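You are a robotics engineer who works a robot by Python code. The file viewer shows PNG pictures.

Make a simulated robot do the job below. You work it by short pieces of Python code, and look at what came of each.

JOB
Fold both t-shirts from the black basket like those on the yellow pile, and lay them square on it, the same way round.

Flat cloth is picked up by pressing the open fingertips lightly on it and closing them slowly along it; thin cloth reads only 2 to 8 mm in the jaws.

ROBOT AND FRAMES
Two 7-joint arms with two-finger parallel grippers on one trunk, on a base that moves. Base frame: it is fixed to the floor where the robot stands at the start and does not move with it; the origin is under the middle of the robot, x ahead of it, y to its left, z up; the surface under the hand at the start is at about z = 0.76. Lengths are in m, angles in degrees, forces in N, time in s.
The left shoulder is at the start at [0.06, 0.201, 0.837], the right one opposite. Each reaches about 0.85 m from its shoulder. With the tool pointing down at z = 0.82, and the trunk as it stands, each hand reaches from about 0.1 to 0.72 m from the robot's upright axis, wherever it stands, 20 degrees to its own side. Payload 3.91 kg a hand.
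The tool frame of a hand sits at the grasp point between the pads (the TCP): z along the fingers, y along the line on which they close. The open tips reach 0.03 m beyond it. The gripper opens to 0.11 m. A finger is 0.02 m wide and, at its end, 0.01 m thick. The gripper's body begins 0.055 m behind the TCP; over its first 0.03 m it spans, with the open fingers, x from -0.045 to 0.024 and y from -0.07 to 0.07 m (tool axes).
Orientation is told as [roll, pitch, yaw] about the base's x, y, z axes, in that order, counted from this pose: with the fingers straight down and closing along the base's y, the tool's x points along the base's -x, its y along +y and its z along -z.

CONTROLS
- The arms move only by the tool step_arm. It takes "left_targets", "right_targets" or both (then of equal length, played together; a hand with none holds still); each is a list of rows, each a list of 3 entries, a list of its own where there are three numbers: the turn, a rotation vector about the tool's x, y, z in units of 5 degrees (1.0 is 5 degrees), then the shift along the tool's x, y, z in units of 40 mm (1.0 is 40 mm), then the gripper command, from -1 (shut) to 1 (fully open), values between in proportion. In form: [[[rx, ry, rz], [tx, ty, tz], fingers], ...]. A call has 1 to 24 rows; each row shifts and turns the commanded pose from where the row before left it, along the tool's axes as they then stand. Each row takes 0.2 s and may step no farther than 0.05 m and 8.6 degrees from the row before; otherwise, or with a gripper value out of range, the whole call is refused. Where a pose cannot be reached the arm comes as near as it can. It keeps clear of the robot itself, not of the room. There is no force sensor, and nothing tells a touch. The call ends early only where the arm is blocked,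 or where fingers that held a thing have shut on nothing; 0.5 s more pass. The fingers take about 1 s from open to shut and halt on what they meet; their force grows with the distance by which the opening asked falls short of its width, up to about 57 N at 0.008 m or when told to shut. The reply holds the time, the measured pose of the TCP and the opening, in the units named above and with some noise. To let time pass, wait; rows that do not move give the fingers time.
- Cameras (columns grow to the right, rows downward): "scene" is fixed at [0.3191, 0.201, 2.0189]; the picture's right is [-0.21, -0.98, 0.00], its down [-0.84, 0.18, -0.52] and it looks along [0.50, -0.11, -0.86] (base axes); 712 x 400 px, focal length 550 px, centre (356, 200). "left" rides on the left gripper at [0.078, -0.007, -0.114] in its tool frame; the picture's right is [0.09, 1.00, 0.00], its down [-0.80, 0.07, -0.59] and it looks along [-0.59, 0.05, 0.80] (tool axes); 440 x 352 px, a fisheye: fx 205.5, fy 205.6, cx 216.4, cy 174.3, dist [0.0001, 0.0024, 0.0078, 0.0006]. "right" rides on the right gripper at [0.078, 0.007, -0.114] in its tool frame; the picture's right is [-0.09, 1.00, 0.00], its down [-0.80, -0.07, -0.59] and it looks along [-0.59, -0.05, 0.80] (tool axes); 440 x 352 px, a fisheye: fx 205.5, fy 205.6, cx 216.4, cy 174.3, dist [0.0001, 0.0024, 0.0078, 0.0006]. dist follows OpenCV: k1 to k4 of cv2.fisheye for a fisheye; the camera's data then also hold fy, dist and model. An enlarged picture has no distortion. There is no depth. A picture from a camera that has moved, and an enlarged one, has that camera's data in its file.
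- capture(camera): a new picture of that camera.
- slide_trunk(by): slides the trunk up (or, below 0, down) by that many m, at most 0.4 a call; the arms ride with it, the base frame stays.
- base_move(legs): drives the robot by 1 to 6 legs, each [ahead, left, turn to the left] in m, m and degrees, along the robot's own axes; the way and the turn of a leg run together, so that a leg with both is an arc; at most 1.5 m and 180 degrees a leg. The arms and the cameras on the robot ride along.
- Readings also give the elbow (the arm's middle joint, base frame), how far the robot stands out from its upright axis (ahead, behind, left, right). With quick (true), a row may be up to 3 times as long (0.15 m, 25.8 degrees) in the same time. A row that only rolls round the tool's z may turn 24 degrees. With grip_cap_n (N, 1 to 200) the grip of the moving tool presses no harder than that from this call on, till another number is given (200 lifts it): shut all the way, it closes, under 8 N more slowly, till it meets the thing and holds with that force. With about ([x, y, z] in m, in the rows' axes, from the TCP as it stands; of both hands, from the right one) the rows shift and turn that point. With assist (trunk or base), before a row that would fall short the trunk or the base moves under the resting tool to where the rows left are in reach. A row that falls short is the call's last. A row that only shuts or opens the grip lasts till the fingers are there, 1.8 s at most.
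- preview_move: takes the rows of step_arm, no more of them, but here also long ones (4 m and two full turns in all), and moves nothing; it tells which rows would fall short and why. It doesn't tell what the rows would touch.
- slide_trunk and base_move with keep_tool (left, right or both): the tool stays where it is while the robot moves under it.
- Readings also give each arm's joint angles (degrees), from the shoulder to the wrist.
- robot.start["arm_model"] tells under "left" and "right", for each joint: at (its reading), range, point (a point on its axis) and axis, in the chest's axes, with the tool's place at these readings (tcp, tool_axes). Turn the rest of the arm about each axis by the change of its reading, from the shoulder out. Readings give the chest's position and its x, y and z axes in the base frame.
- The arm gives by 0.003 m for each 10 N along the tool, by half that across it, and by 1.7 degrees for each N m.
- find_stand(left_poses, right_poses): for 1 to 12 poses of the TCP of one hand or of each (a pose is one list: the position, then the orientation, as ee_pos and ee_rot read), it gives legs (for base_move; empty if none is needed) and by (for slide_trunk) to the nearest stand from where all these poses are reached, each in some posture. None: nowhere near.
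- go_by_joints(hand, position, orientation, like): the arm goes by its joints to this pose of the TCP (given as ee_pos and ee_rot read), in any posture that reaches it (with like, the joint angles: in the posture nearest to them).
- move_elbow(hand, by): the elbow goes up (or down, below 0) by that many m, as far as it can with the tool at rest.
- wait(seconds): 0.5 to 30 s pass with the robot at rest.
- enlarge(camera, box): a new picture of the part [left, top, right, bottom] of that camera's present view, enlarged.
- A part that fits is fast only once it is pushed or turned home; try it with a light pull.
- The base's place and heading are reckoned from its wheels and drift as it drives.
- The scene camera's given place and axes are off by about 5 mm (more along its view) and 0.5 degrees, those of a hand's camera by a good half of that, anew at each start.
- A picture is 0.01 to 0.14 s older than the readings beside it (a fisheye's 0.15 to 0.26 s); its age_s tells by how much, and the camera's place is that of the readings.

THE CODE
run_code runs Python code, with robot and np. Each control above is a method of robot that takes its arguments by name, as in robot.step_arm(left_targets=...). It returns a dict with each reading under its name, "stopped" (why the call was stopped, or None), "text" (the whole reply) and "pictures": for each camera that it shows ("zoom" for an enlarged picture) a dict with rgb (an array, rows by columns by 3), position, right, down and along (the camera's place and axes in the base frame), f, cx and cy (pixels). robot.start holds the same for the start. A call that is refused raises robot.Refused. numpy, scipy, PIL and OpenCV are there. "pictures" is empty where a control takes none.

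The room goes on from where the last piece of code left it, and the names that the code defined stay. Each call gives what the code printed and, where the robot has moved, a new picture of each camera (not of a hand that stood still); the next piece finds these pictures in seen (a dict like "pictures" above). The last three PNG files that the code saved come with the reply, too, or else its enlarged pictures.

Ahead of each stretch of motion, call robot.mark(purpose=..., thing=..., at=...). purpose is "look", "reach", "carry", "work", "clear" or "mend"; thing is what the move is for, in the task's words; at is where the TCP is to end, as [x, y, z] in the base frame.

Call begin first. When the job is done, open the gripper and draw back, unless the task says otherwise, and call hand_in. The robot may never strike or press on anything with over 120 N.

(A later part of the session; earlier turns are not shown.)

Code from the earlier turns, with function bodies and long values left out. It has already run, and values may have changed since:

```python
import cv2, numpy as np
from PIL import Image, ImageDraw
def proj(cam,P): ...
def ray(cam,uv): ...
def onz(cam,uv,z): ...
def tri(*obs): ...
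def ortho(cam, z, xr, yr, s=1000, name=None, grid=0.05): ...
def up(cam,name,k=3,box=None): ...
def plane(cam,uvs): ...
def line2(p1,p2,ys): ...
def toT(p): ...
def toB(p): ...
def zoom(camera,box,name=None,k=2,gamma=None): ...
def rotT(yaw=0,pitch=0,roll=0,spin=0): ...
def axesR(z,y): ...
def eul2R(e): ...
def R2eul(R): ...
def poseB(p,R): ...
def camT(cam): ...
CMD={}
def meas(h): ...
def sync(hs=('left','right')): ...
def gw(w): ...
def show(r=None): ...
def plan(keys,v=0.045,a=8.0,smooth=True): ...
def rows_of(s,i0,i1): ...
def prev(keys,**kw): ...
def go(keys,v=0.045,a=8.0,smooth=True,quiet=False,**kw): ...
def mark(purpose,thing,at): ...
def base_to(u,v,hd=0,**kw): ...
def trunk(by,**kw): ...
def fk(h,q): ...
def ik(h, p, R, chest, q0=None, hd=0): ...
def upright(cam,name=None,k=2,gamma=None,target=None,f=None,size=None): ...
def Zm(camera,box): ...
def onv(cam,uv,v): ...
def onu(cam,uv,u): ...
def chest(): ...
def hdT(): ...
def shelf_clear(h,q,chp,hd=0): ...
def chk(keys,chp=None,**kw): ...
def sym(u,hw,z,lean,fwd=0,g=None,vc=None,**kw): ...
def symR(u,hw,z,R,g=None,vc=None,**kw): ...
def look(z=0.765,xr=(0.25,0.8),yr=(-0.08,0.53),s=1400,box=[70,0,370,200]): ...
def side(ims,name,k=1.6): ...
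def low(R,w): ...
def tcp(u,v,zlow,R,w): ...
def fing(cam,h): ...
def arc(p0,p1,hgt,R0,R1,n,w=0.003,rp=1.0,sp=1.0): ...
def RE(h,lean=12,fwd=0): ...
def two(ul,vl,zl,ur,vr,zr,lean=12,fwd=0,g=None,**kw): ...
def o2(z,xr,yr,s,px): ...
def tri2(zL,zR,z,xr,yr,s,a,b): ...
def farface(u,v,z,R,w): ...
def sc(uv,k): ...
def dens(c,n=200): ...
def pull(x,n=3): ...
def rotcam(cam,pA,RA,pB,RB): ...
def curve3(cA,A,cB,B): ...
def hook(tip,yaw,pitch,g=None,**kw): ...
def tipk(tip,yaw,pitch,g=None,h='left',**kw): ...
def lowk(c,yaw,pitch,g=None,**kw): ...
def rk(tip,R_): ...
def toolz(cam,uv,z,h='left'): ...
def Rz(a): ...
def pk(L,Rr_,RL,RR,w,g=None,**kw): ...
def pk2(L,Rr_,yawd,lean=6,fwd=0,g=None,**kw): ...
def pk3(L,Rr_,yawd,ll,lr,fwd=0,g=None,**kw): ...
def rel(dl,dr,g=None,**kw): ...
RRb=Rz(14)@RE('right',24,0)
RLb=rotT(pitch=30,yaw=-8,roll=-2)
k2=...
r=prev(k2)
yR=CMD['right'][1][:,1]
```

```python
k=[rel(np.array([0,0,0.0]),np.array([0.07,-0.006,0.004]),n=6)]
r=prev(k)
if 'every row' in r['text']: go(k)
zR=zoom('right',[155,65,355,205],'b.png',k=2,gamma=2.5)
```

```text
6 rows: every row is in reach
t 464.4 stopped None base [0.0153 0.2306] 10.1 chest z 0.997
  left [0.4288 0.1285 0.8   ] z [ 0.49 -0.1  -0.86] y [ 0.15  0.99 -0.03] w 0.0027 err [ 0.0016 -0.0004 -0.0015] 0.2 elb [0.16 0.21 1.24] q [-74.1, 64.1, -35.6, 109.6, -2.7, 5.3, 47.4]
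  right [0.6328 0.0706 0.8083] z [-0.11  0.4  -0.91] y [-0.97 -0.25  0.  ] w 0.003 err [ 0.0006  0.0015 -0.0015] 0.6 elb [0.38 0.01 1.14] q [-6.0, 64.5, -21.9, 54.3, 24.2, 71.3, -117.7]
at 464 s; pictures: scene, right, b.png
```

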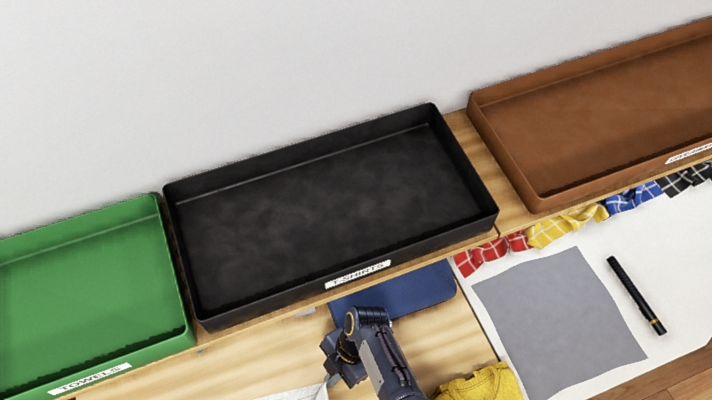

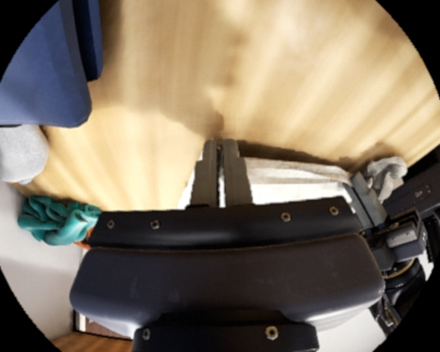

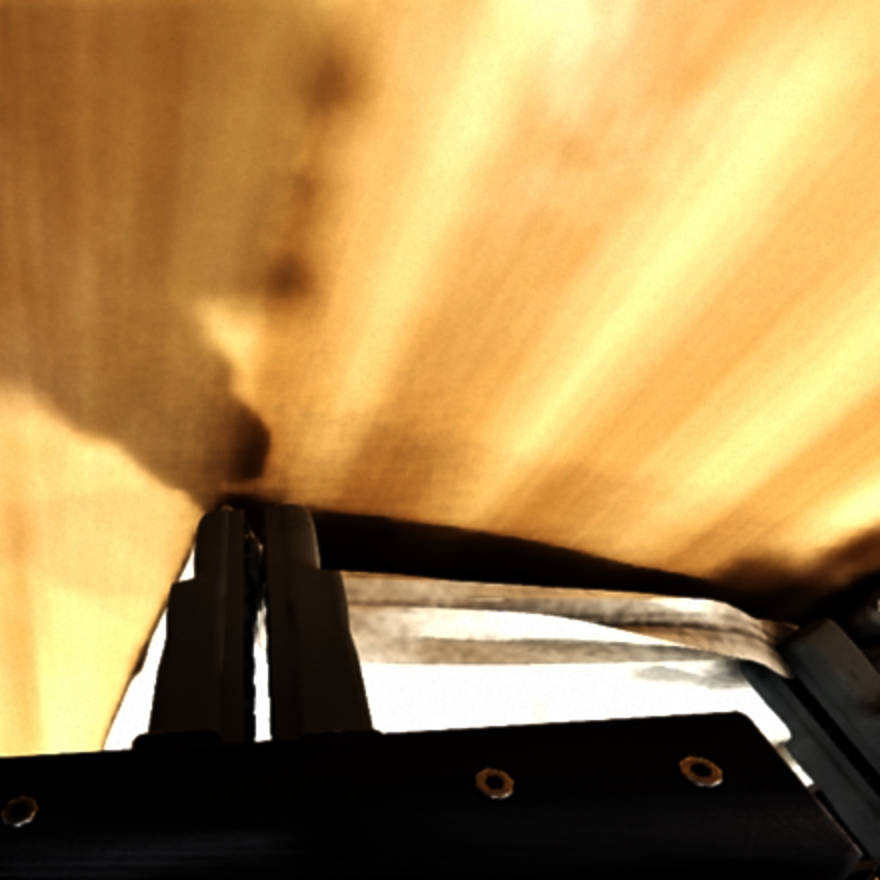

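```python
zR=zoom('right',[230,130,380,220],'b.png',k=2,gamma=2.5)
zL=zoom('left',[120,90,400,220],'a.png',k=2,gamma=2)
zs=zoom('scene',[200,320,400,400],'c.png',k=2,gamma=2)
```

```text
at 465 s; pictures: b.png, a.png, c.png
```

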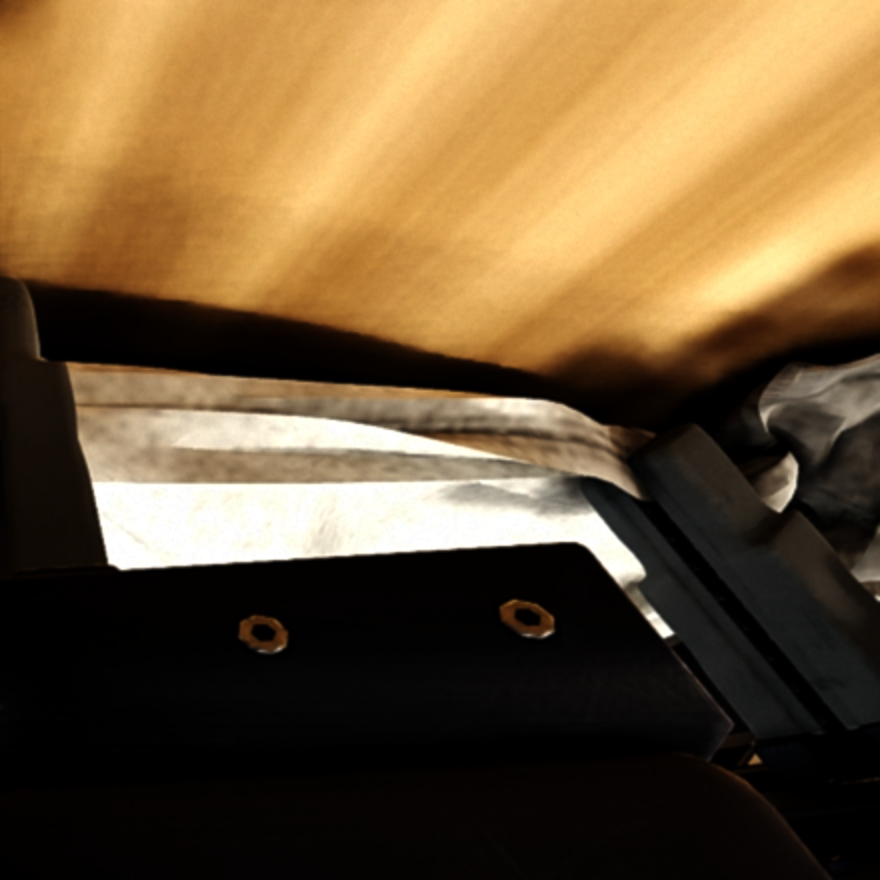

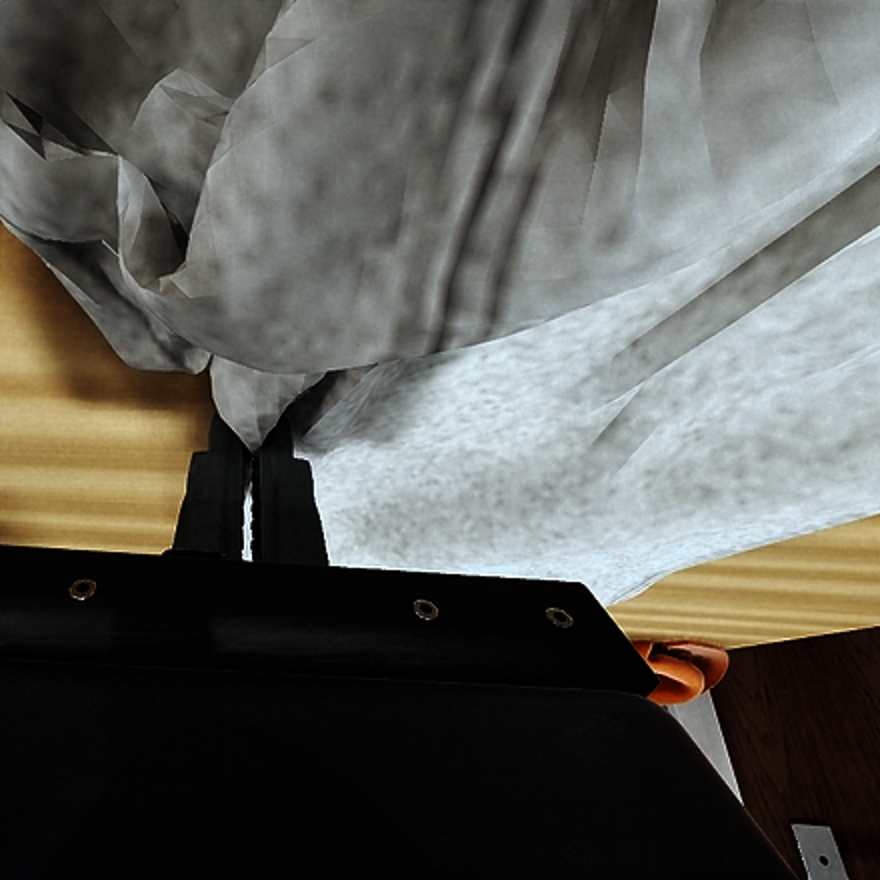

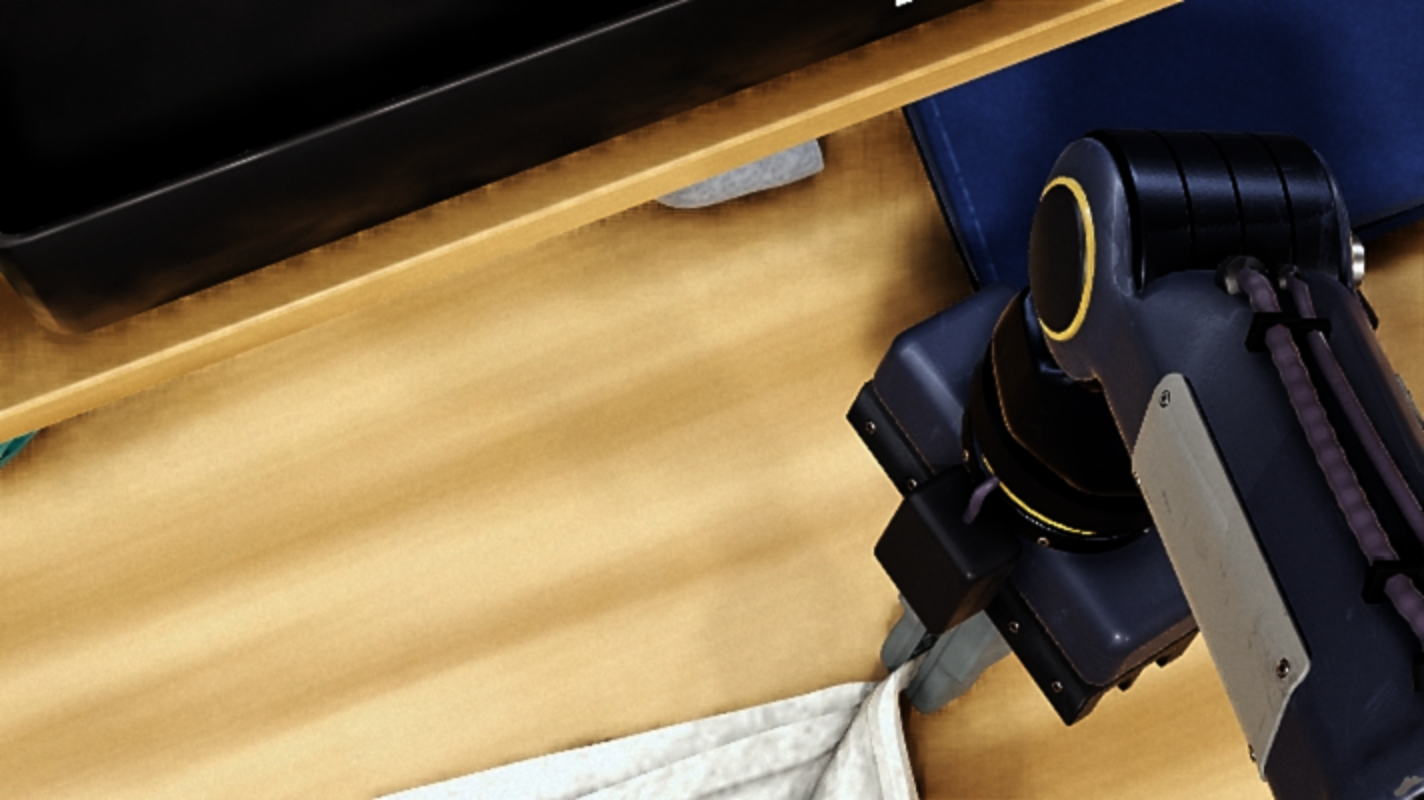

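```python
mark('clear','white t-shirt side edge',[0.42,0.24,0.98])
pL,RL=CMD['left']
RLc=rotT(pitch=10,yaw=-8)
k=[dict(left=(pL+np.array([-0.001,0,-0.002]),None,gw(0.03)),n=3),
   dict(left=(pL+np.array([-0.012,0.012,0.05]),None,gw(0.04)),n=3),
   dict(left=(np.array([0.44,0.25,0.97]),RLc,gw(0.05)))]
r=prev(k)
if 'every row' in r['text']:
    go(k)
    zL=Zm('left',[70,0,370,210]); im=np.array(ortho(zL,0.767,(0.25,0.7),(0.0,0.5),1800)); Image.fromarray((255*(im/255.)**2).astype(np.uint8)).save('a.png')
```

```text
10 rows: every row is in reach
t 468.6 stopped None base [0.0153 0.2306] 10.1 chest z 0.997
  left [0.4408 0.2496 0.9678] z [ 0.17 -0.03 -0.99] y [ 0.14  0.99 -0.  ] w 0.0506 err [ 0.0008 -0.0004 -0.0022] 0.4 elb [0.17 0.39 1.32] q [-58.7, 30.8, -32.7, 101.9, -6.1, 52.2, 23.7]
  right [0.6335 0.0706 0.8096] z [-0.1   0.4  -0.91] y [-0.97 -0.24 -0.  ] w 0.0029 err [ 0.0013  0.0016 -0.0002] 0.4 elb [0.38 0.01 1.15] q [-6.1, 64.3, -22.0, 54.5, 24.3, 71.0, -117.6]
at 469 s; pictures: scene, left, a.png
```

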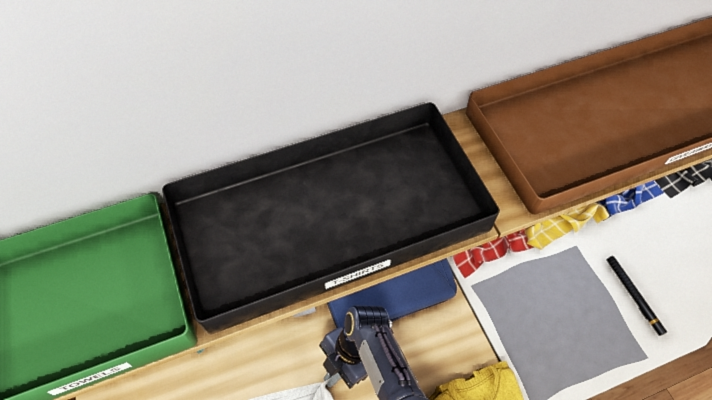

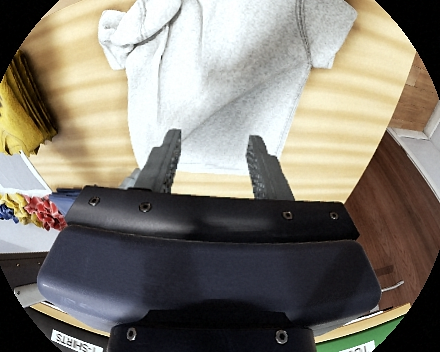

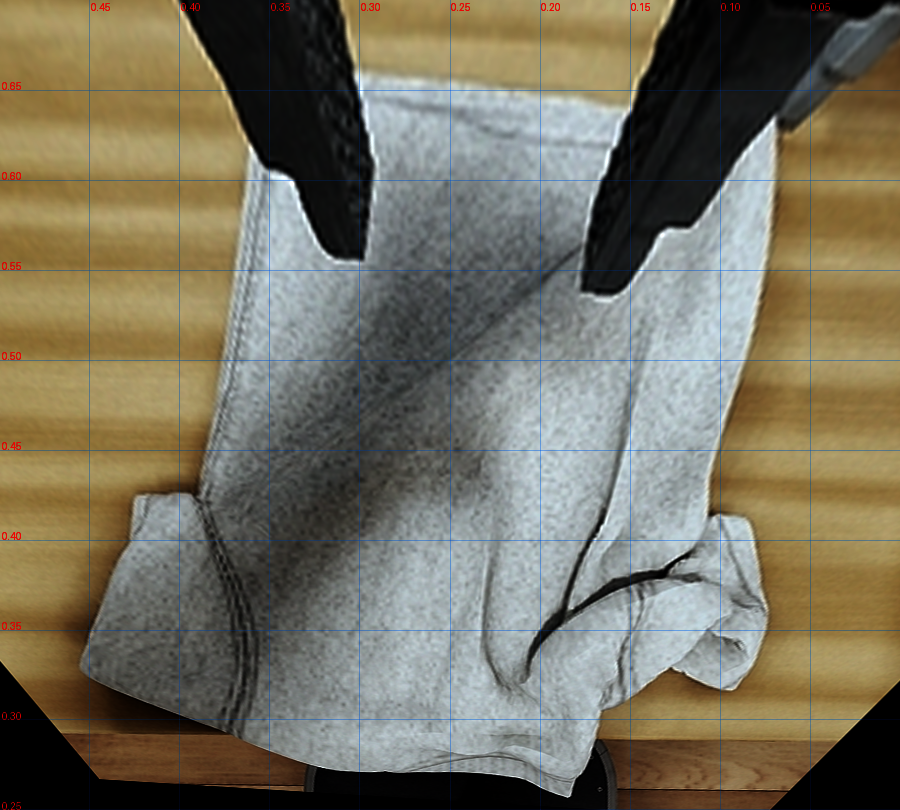

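```python
zL=zoom('left',[85,0,205,85],'a.png',k=2,gamma=1.8)
im=np.array(ortho(zL,0.77,(0.24,0.45),(0.04,0.27),4000,None,0.02)); Image.fromarray((255*(im/255.)**1.8).astype(np.uint8)).save('b.png')
zR=zoom('right',[330,130,420,210],'c.png',k=2,gamma=1.8)
```

```text
at 469 s; pictures: a.png, b.png, c.png
```

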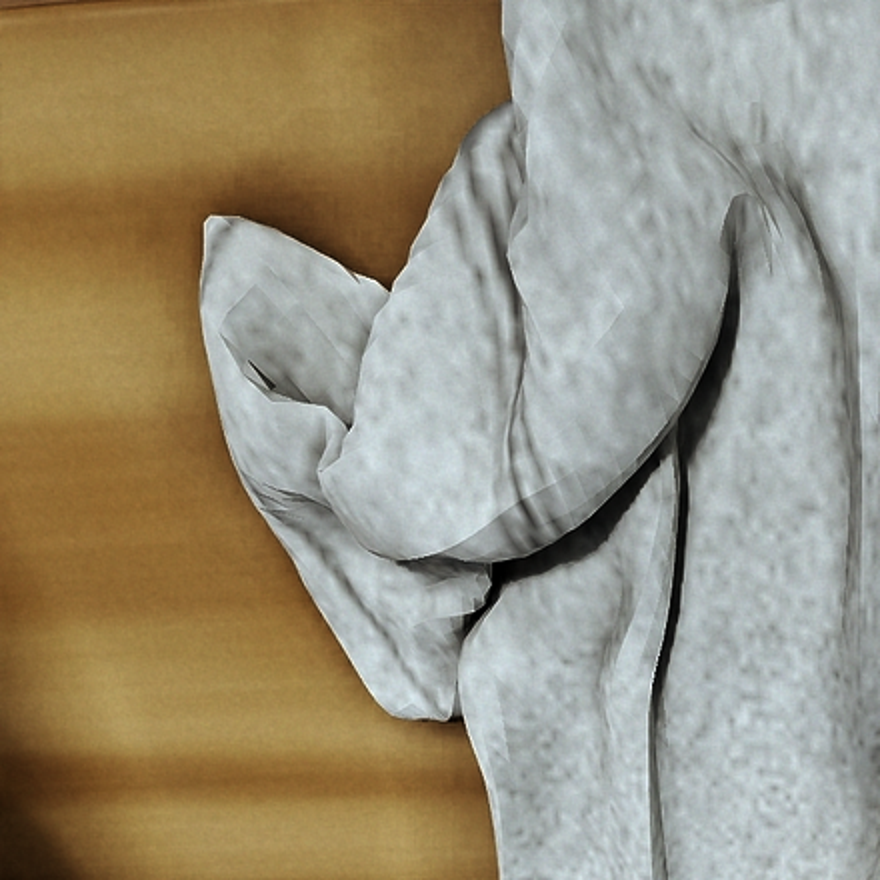

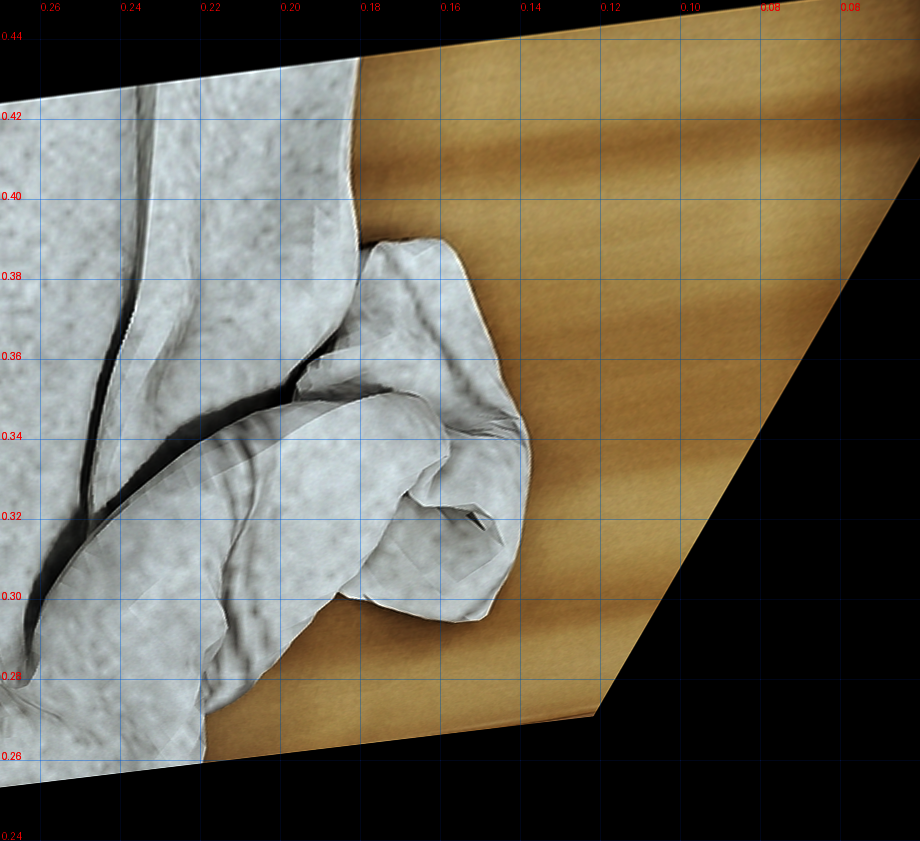

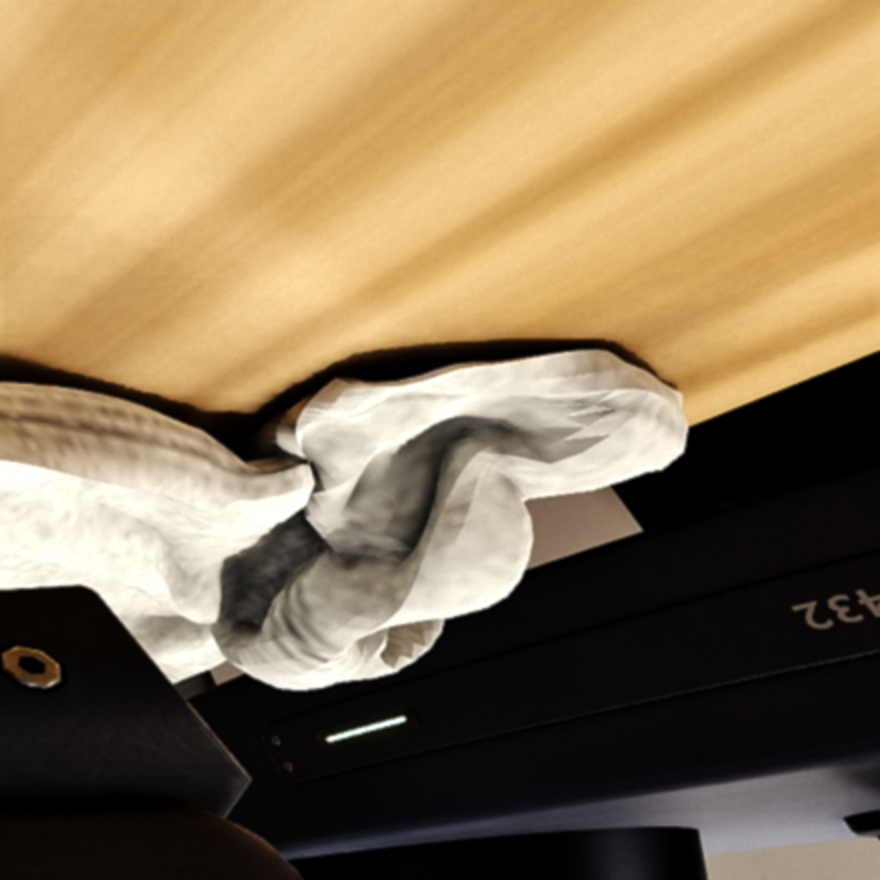

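```python
RLh=RE('left',18,8)
mark('reach','white t-shirt left hem corner',[0.655,0.36,0.79])
k=[dict(left=(np.array([0.56,0.33,0.92]),Rz(35)@RLh,gw(0.05))),dict(left=(tcp(0.635,0.335,0.83,RLh,0.05),RLh,gw(0.05)))]
r=prev(k); chk(k)
if 'every row' in r['text']:
    go(k)
    zL=Zm('left',[120,30,320,200]); im=np.array(ortho(zL,0.765,(0.52,0.74),(0.25,0.45),4000,None,0.02)); Image.fromarray((255*(im/255.)**1.8).astype(np.uint8)).save('a.png')
    zoom('left',[160,70,280,190],'b.png',k=2,gamma=1.8)
```

```text
12 rows: every row is in reach
left rows 12 shelf clear 0.086 ik err 0 0 q end [ -3.  51.   3.  70.  -6.  51. -85.] elb/wrist [[0.34, 0.49, 1.2], [0.6, 0.41, 1.06]]
t 471.6 stopped None base [0.0153 0.2306] 10.1 chest z 0.997
  left [0.6312 0.3439 0.8627] z [ 0.12 -0.31 -0.94] y [ 0.99 -0.    0.13] w 0.0506 err [-0.0001  0.0002 -0.0032] 0.5 elb [0.34 0.49 1.2 ] q [-2.0, 51.1, 4.2, 70.5, -7.2, 51.6, -83.9]
  right [0.6334 0.071  0.8099] z [-0.1   0.4  -0.91] y [-0.97 -0.24 -0.  ] w 0.0029 err [0.0011 0.0019 0.0001] 0.4 elb [0.38 0.01 1.15] q [-6.2, 64.1, -22.0, 54.8, 24.3, 70.9, -117.6]
at 472 s; pictures: scene, left, a.png, b.png
```

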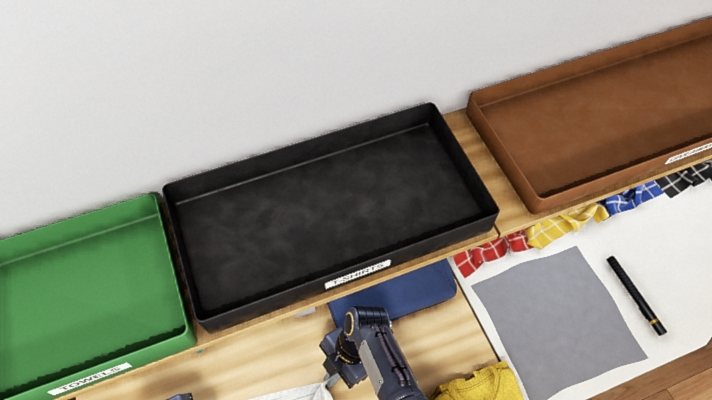

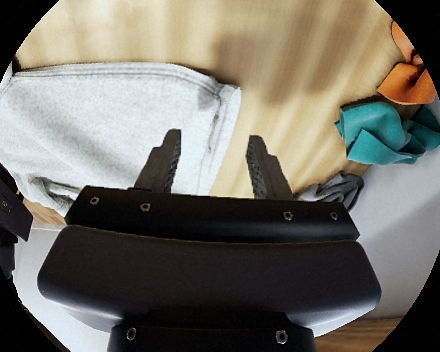

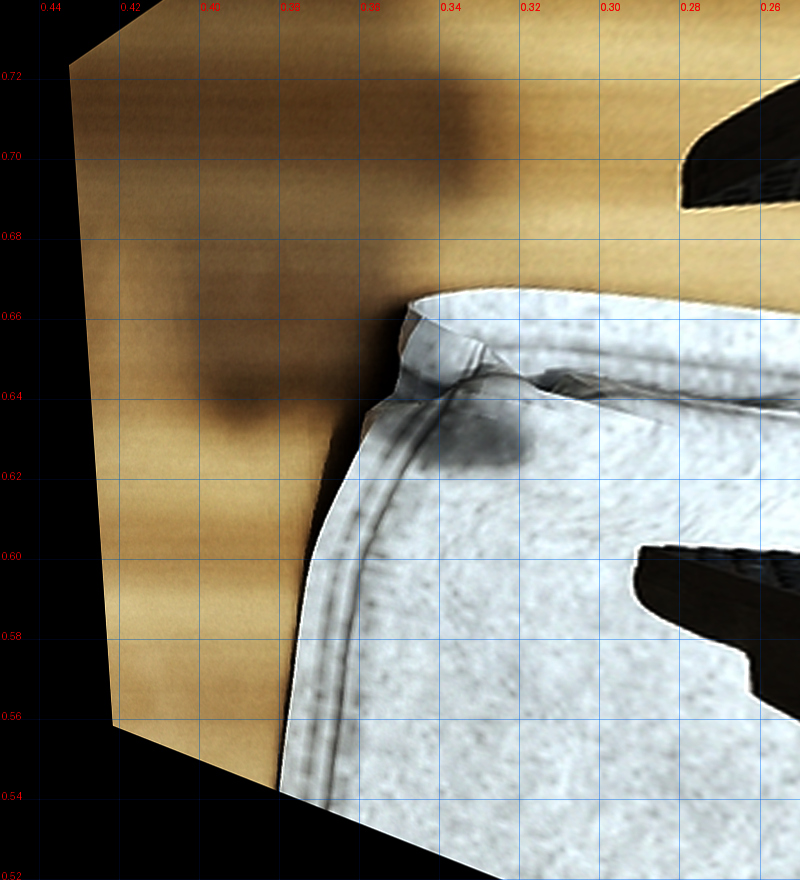

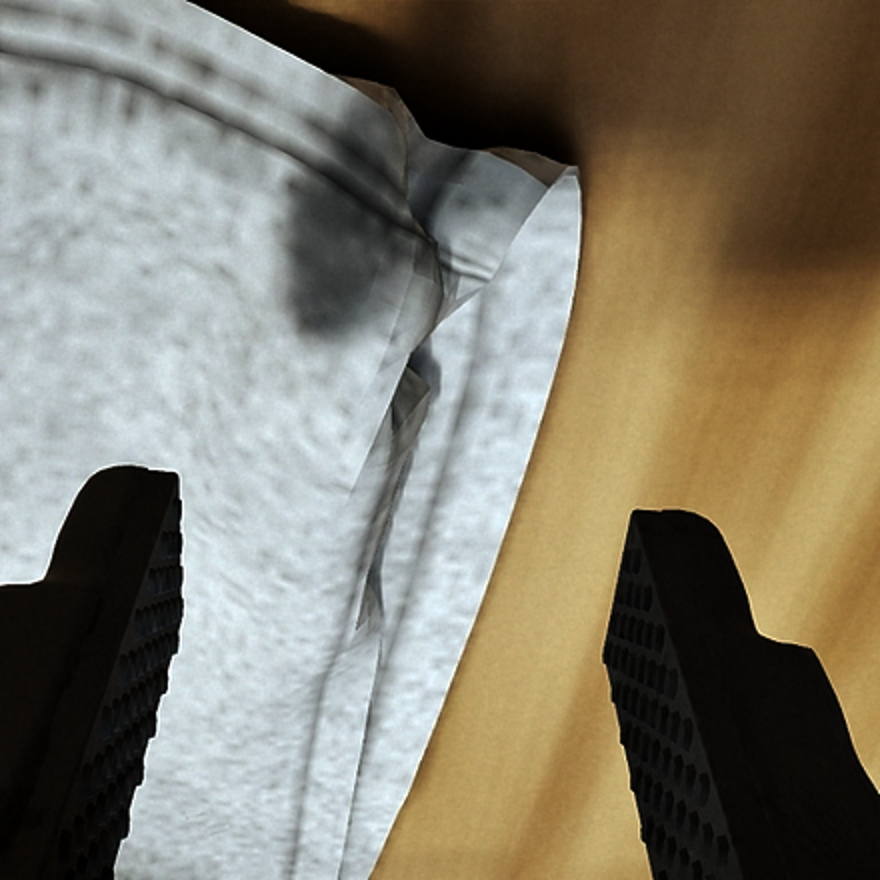

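```python
RLh=RE('left',16,4)
k=[dict(left=(tcp(0.650,0.336,0.78,RLh,0.044),RLh,gw(0.044))),dict(left=(tcp(0.650,0.336,0.7595,RLh,0.044),RLh,None),v=0.012)]
r=prev(k); chk(k)
# check the end of the drag too
kd=[two(0.735,0.372,0.772,0.735,0.114,0.772,24,20)]
chk(kd)
if 'every row' in r['text']:
    go(k,v=0.03)
    zoom('left',[150,80,290,195],'b.png',k=2,gamma=1.8)
```

```text
4 rows: every row is in reach
left rows 4 shelf clear 0.081 ik err 0 0 q end [ -1.  62.   2.  62.  -8.  53. -84.] elb/wrist [[0.38, 0.48, 1.15], [0.63, 0.4, 0.99]]
left rows 4 shelf clear 0.079 ik err 0 0 q end [   9.   66.   11.   51.   -4.   45. -101.] elb/wrist [[0.38, 0.52, 1.11], [0.66, 0.47, 0.98]]
right rows 4 shelf clear 0.085 ik err 0 0 q end [  -7.   68.  -20.   51.   32.   47. -114.] elb/wrist [[0.39, 0.02, 1.13], [0.66, 0.02, 0.98]]
t 472.7 stopped None base [0.0153 0.2306] 10.1 chest z 0.9973
  left [0.6477 0.3436 0.7953] z [ 0.07 -0.28 -0.96] y [1.   0.   0.07] w 0.0435 err [-0.0004 -0.0001  0.0022] 0.3 elb [0.37 0.48 1.15] q [-0.9, 61.7, 3.0, 62.1, -8.3, 52.6, -83.9]
  right [0.633  0.0709 0.8104] z [-0.1   0.4  -0.91] y [-0.97 -0.24 -0.  ] w 0.0029 err [0.0007 0.0019 0.0006] 0.4 elb [0.38 0.01 1.15] q [-6.2, 64.1, -22.0, 54.7, 24.3, 70.9, -117.6]
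at 473 s; pictures: scene, left, b.png
```

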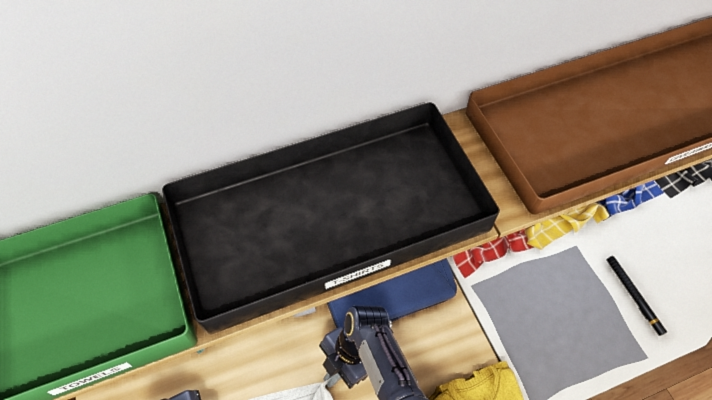

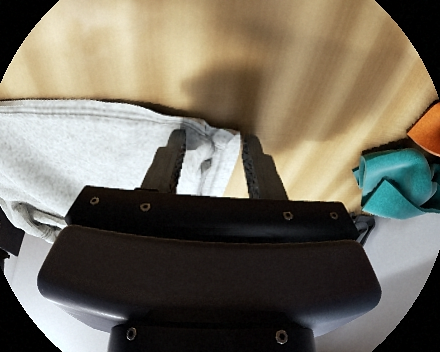

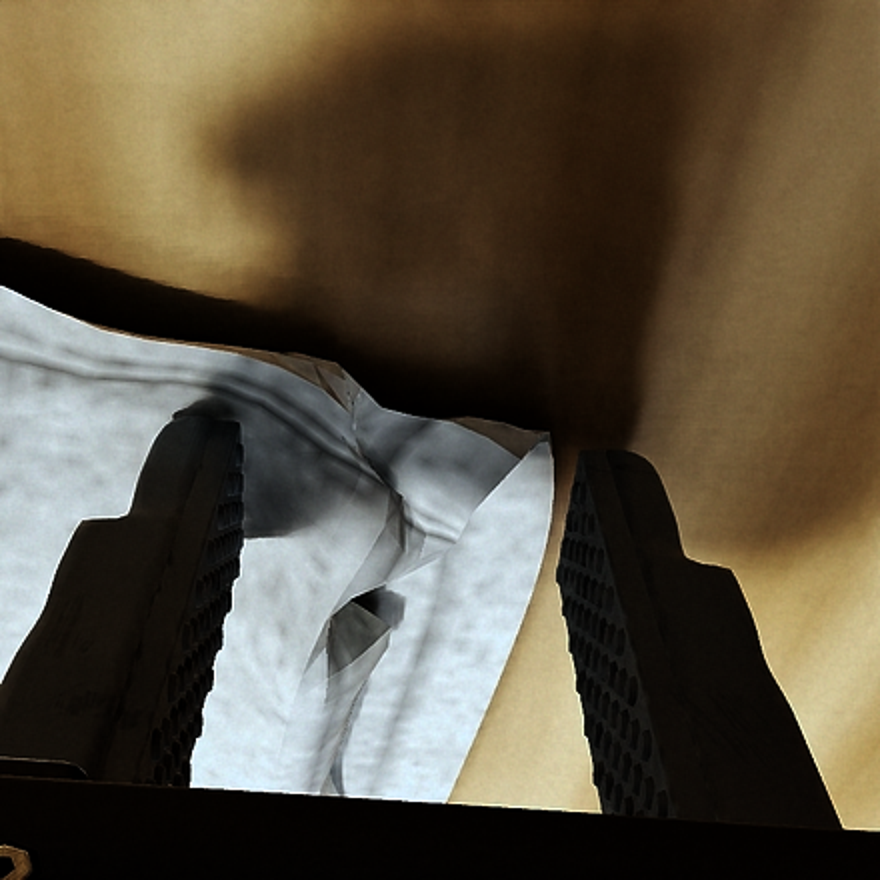

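```python
RLh=RE('left',16,0)
k=[dict(left=(tcp(0.649,0.336,0.7595,RLh,0.04),RLh,gw(0.040)),n=2),dict(left=(tcp(0.646,0.336,0.7595,RLh,0.02),RLh,gw(0.02)),n=3),dict(left=(tcp(0.643,0.336,0.7595,RLh,0.003),RLh,-1),n=4),dict(left=(tcp(0.643,0.336,0.7595,RLh,0.003),RLh,-1),n=1)]
chk(k)
go(k,smooth=False)
zoom('left',[150,80,290,195],'b.png',k=2,gamma=1.8);
```

```text
left rows 10 shelf clear 0.094 ik err 0 0 q end [ -1.  64.   3.  58.  -8.  58. -84.] elb/wrist [[0.38, 0.47, 1.14], [0.64, 0.4, 0.99]]
t 481.0 stopped None base [0.0153 0.2306] 10.1 chest z 0.997
  left [0.6442 0.3431 0.7935] z [ 0.   -0.28 -0.96] y [1. 0. 0.] w 0.0048 err [ 0.0012 -0.0006  0.0024] 0.5 elb [0.38 0.48 1.14] q [-0.9, 63.4, 3.2, 58.8, -7.7, 57.9, -83.4]
  right [0.6333 0.0708 0.8099] z [-0.1   0.4  -0.91] y [-0.97 -0.24 -0.  ] w 0.0029 err [0.0011 0.0017 0.0001] 0.4 elb [0.38 0.01 1.15] q [-6.1, 64.2, -22.0, 54.6, 24.3, 71.0, -117.6]
at 481 s; pictures: scene, left, b.png
```

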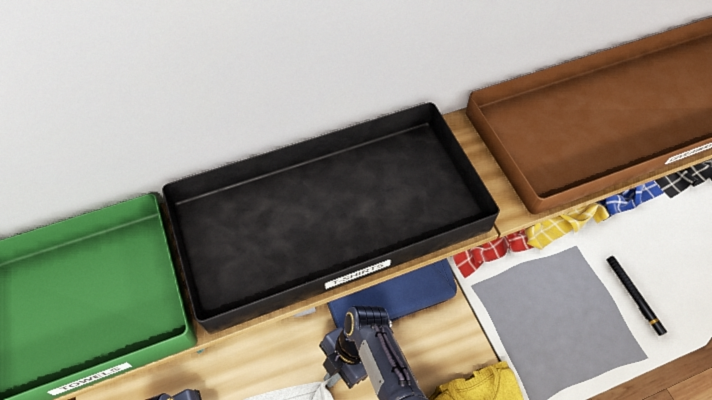

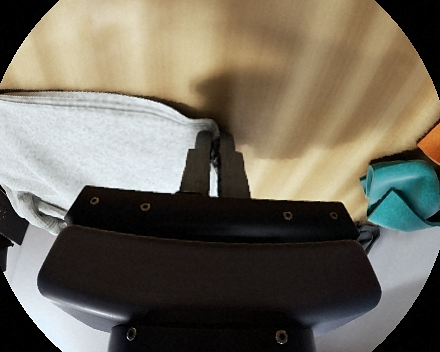

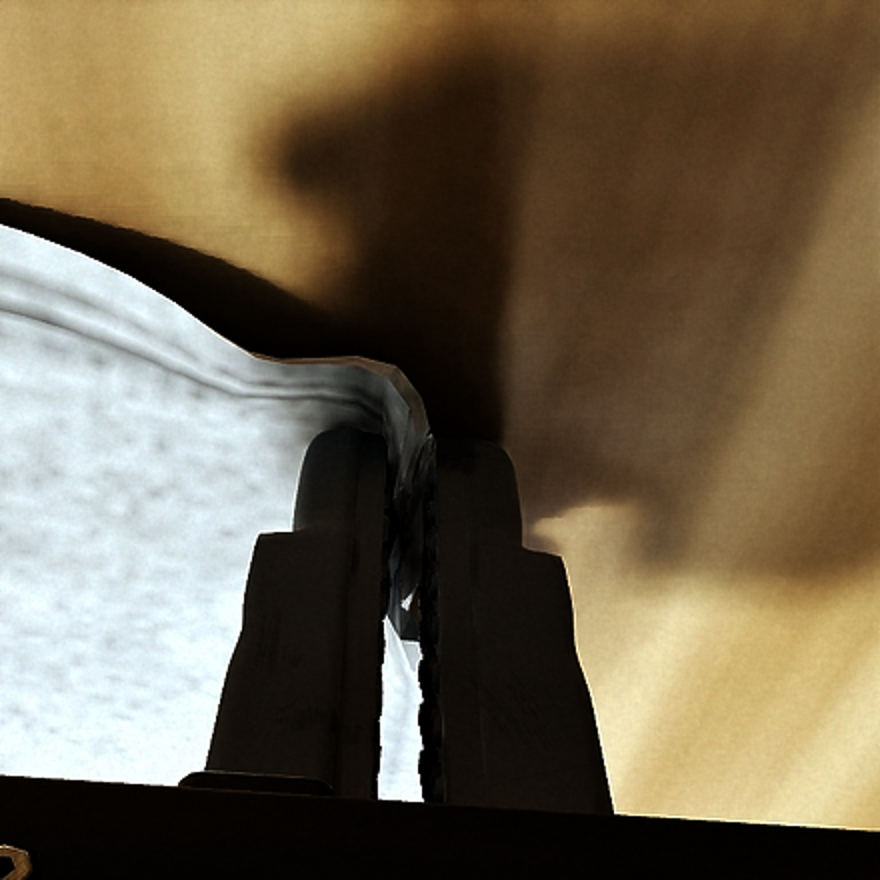

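```python
mark('work','white t-shirt, draw it flat and square by the hem',[0.72,0.24,0.80])
k=[two(0.665,0.345,0.778,0.668,0.090,0.783,20,7),two(0.700,0.362,0.778,0.712,0.106,0.780,23,15),two(0.720,0.372,0.768,0.737,0.115,0.768,24,19)]
r=prev(k,v=0.02); chk(k)
if 'every row' in r['text']:
    go(k,v=0.02)
    zs=zoom('scene',[130,290,400,400],'c.png',k=2,gamma=1.8)
    zoom('left',[0,70,250,250],'a.png',k=2,gamma=1.8); zoom('right',[190,70,440,250],'b.png',k=2,gamma=2)
```

```text
8 rows: every row is in reach
left rows 6 shelf clear 0.088 ik err 0 0 q end [   9.   64.   11.   55.   -5.   44. -100.] elb/wrist [[0.38, 0.52, 1.12], [0.65, 0.47, 0.98]]
right rows 6 shelf clear 0.081 ik err 0 0 q end [  -6.   70.  -19.   49.   30.   48. -113.] elb/wrist [[0.39, 0.02, 1.12], [0.67, 0.02, 0.98]]
t 483.8 stopped None base [0.0153 0.2306] 10.1 chest z 0.9978
  left [0.7115 0.3835 0.7982] z [ 0.3  -0.4  -0.86] y [0.95 0.   0.33] w 0.0048 err [-0.0002  0.0001 -0.003 ] 0.3 elb [0.38 0.52 1.12] q [8.8, 64.0, 9.9, 56.4, -3.7, 42.9, -100.3]
  right [0.7295 0.1055 0.8011] z [ 0.3   0.41 -0.86] y [-0.95  0.   -0.33] w 0.0029 err [ 0.0008  0.0019 -0.0001] 0.3 elb [0.39 0.02 1.12] q [-6.9, 69.2, -20.0, 49.3, 31.7, 48.3, -113.1]
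at 484 s; pictures: scene, right, left, c.png, a.png, b.png
```

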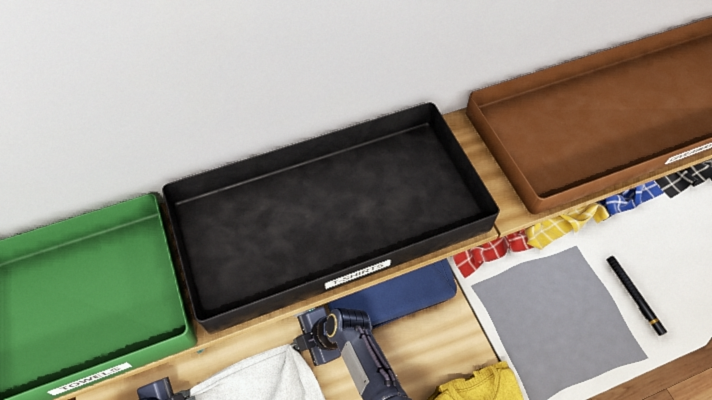

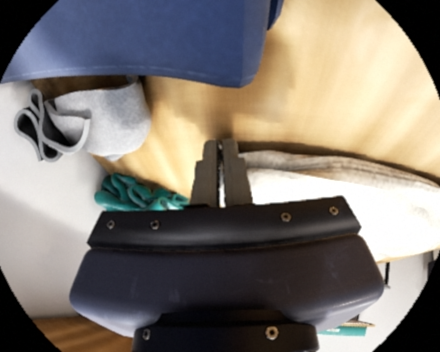

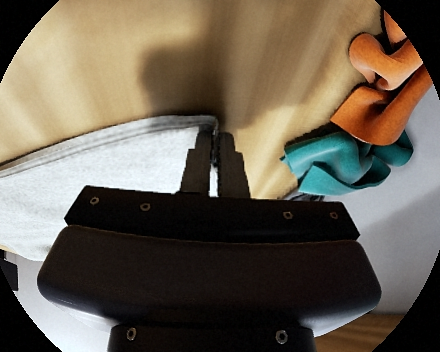

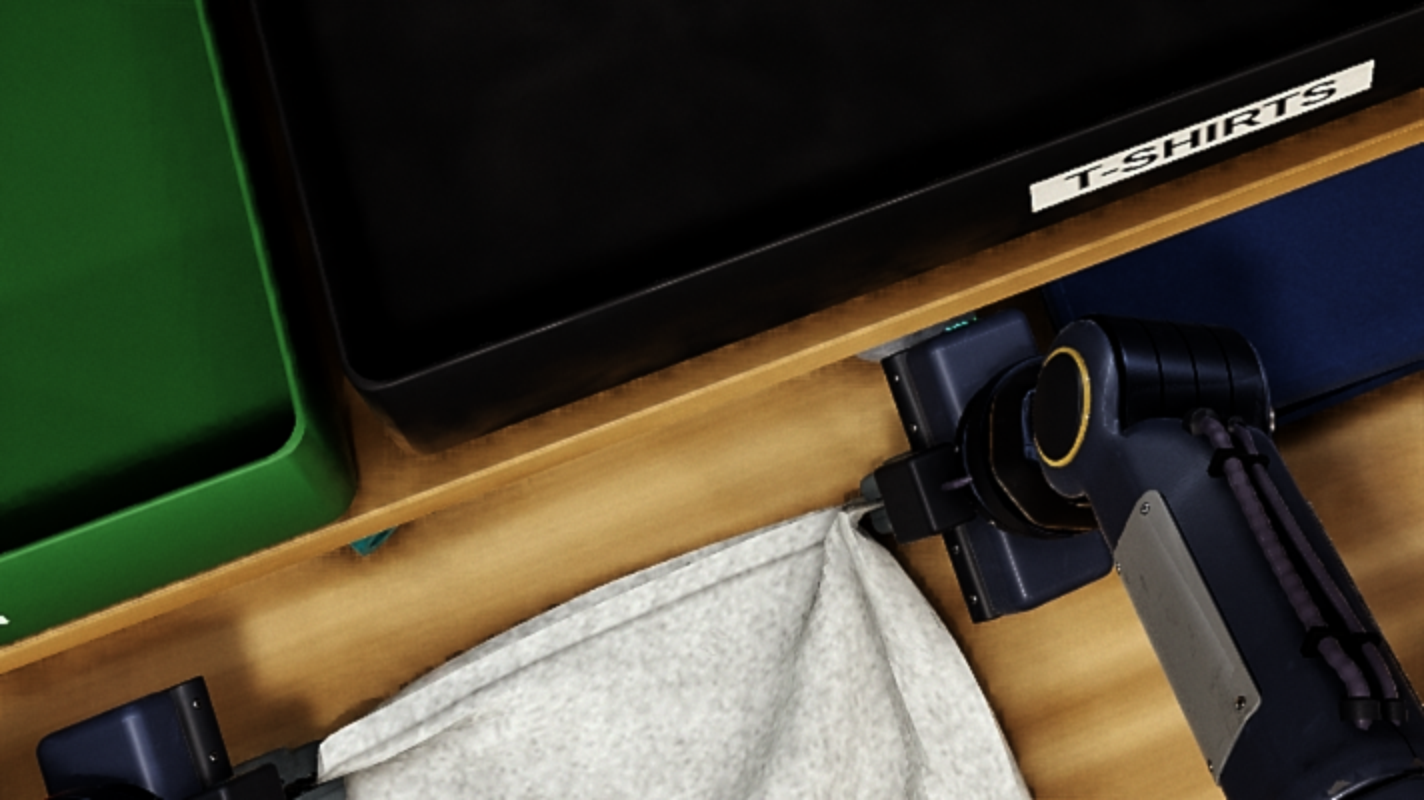

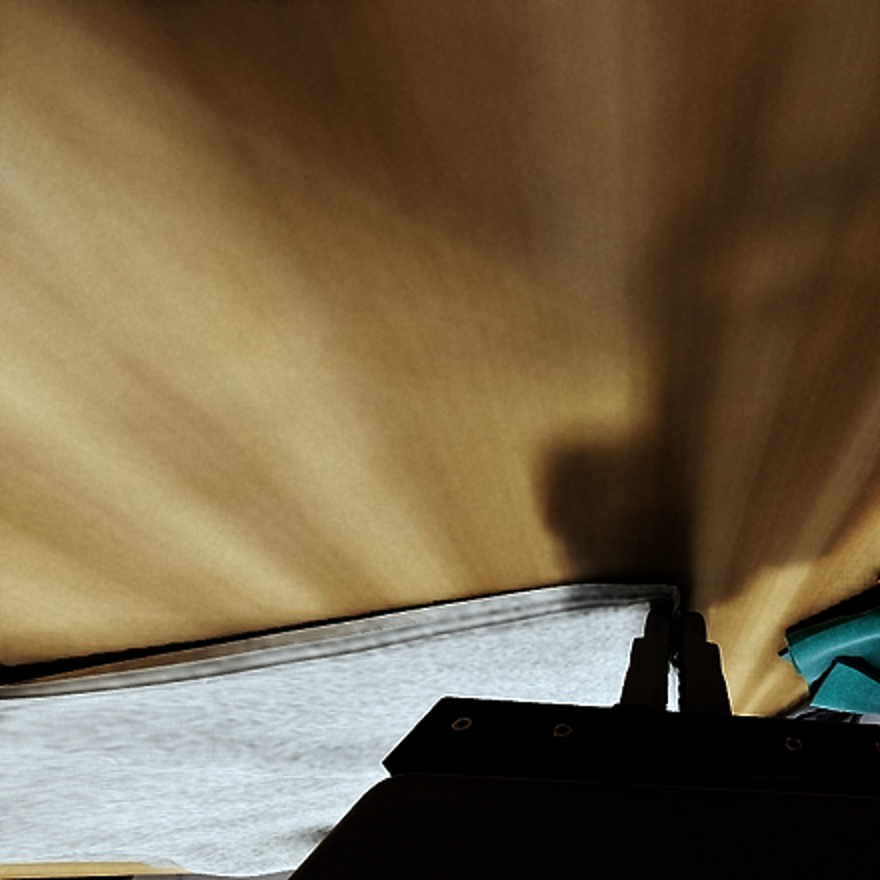

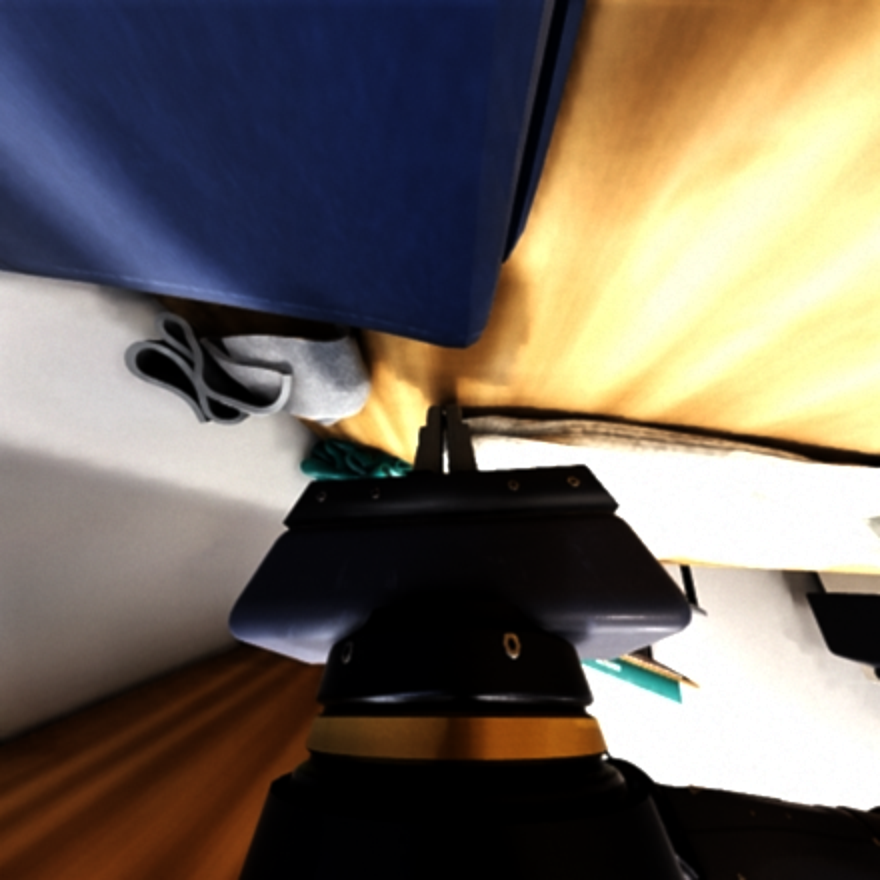

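```python
mark('clear','white t-shirt hem corners',[0.46,0.24,1.03])
k=[two(0.723,0.374,0.766,0.738,0.104,0.765,24,19,n=2),
   two(0.728,0.375,0.766,0.740,0.102,0.765,24,19,gw(0.02),n=3),
   two(0.745,0.378,0.767,0.746,0.088,0.767,23,19,gw(0.03),n=3),
   two(0.742,0.382,0.81,0.742,0.088,0.815,20,22),
   sym(0.64,0.17,0.89,15,22,vc=0.24),
   symR(0.48,0.19,1.03,rotT(pitch=8,yaw=-5),gw(0.05),vc=0.24)]
r=prev(k); chk(k)
if 'every row' in r['text']:
    go(k)
    zL,zR=look(0.765,(0.25,0.8),(-0.02,0.53),1500)
    for n in ('a.png','b.png'):
        im=np.array(Image.open(n)); Image.fromarray((255*(im/255.)**2).astype(np.uint8)).save(n)
```

```text
25 rows: every row is in reach
left rows 25 shelf clear 0.063 ik err 0 0 q end [-33.  17. -27.  94. -14.  66.   6.] elb/wrist [[0.16, 0.49, 1.32], [0.45, 0.43, 1.23]]
right rows 25 shelf clear 0.062 ik err 0 0 q end [-67.  38. -79.  94.  21.  67. -19.] elb/wrist [[0.16, 0.12, 1.31], [0.45, 0.05, 1.23]]
t 490.7 stopped None base [0.0153 0.2306] 10.1 chest z 0.9973
  left [0.4808 0.4299 1.028 ] z [ 0.14 -0.01 -0.99] y [0.09 1.   0.  ] w 0.0503 err [ 0.0008 -0.0001 -0.002 ] 0.1 elb [0.16 0.48 1.32] q [-36.0, 17.1, -30.5, 94.3, -12.6, 65.5, 5.4]
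  right [0.4807 0.0509 1.0296] z [ 0.14  0.01 -0.99] y [-0.09  1.    0.  ] w 0.0485 err [ 0.0007  0.0009 -0.0004] 0.2 elb [0.16 0.12 1.31] q [-67.3, 38.7, -80.2, 94.0, 21.8, 67.8, -19.6]
at 491 s; pictures: scene, right, left, a.png, b.png
```

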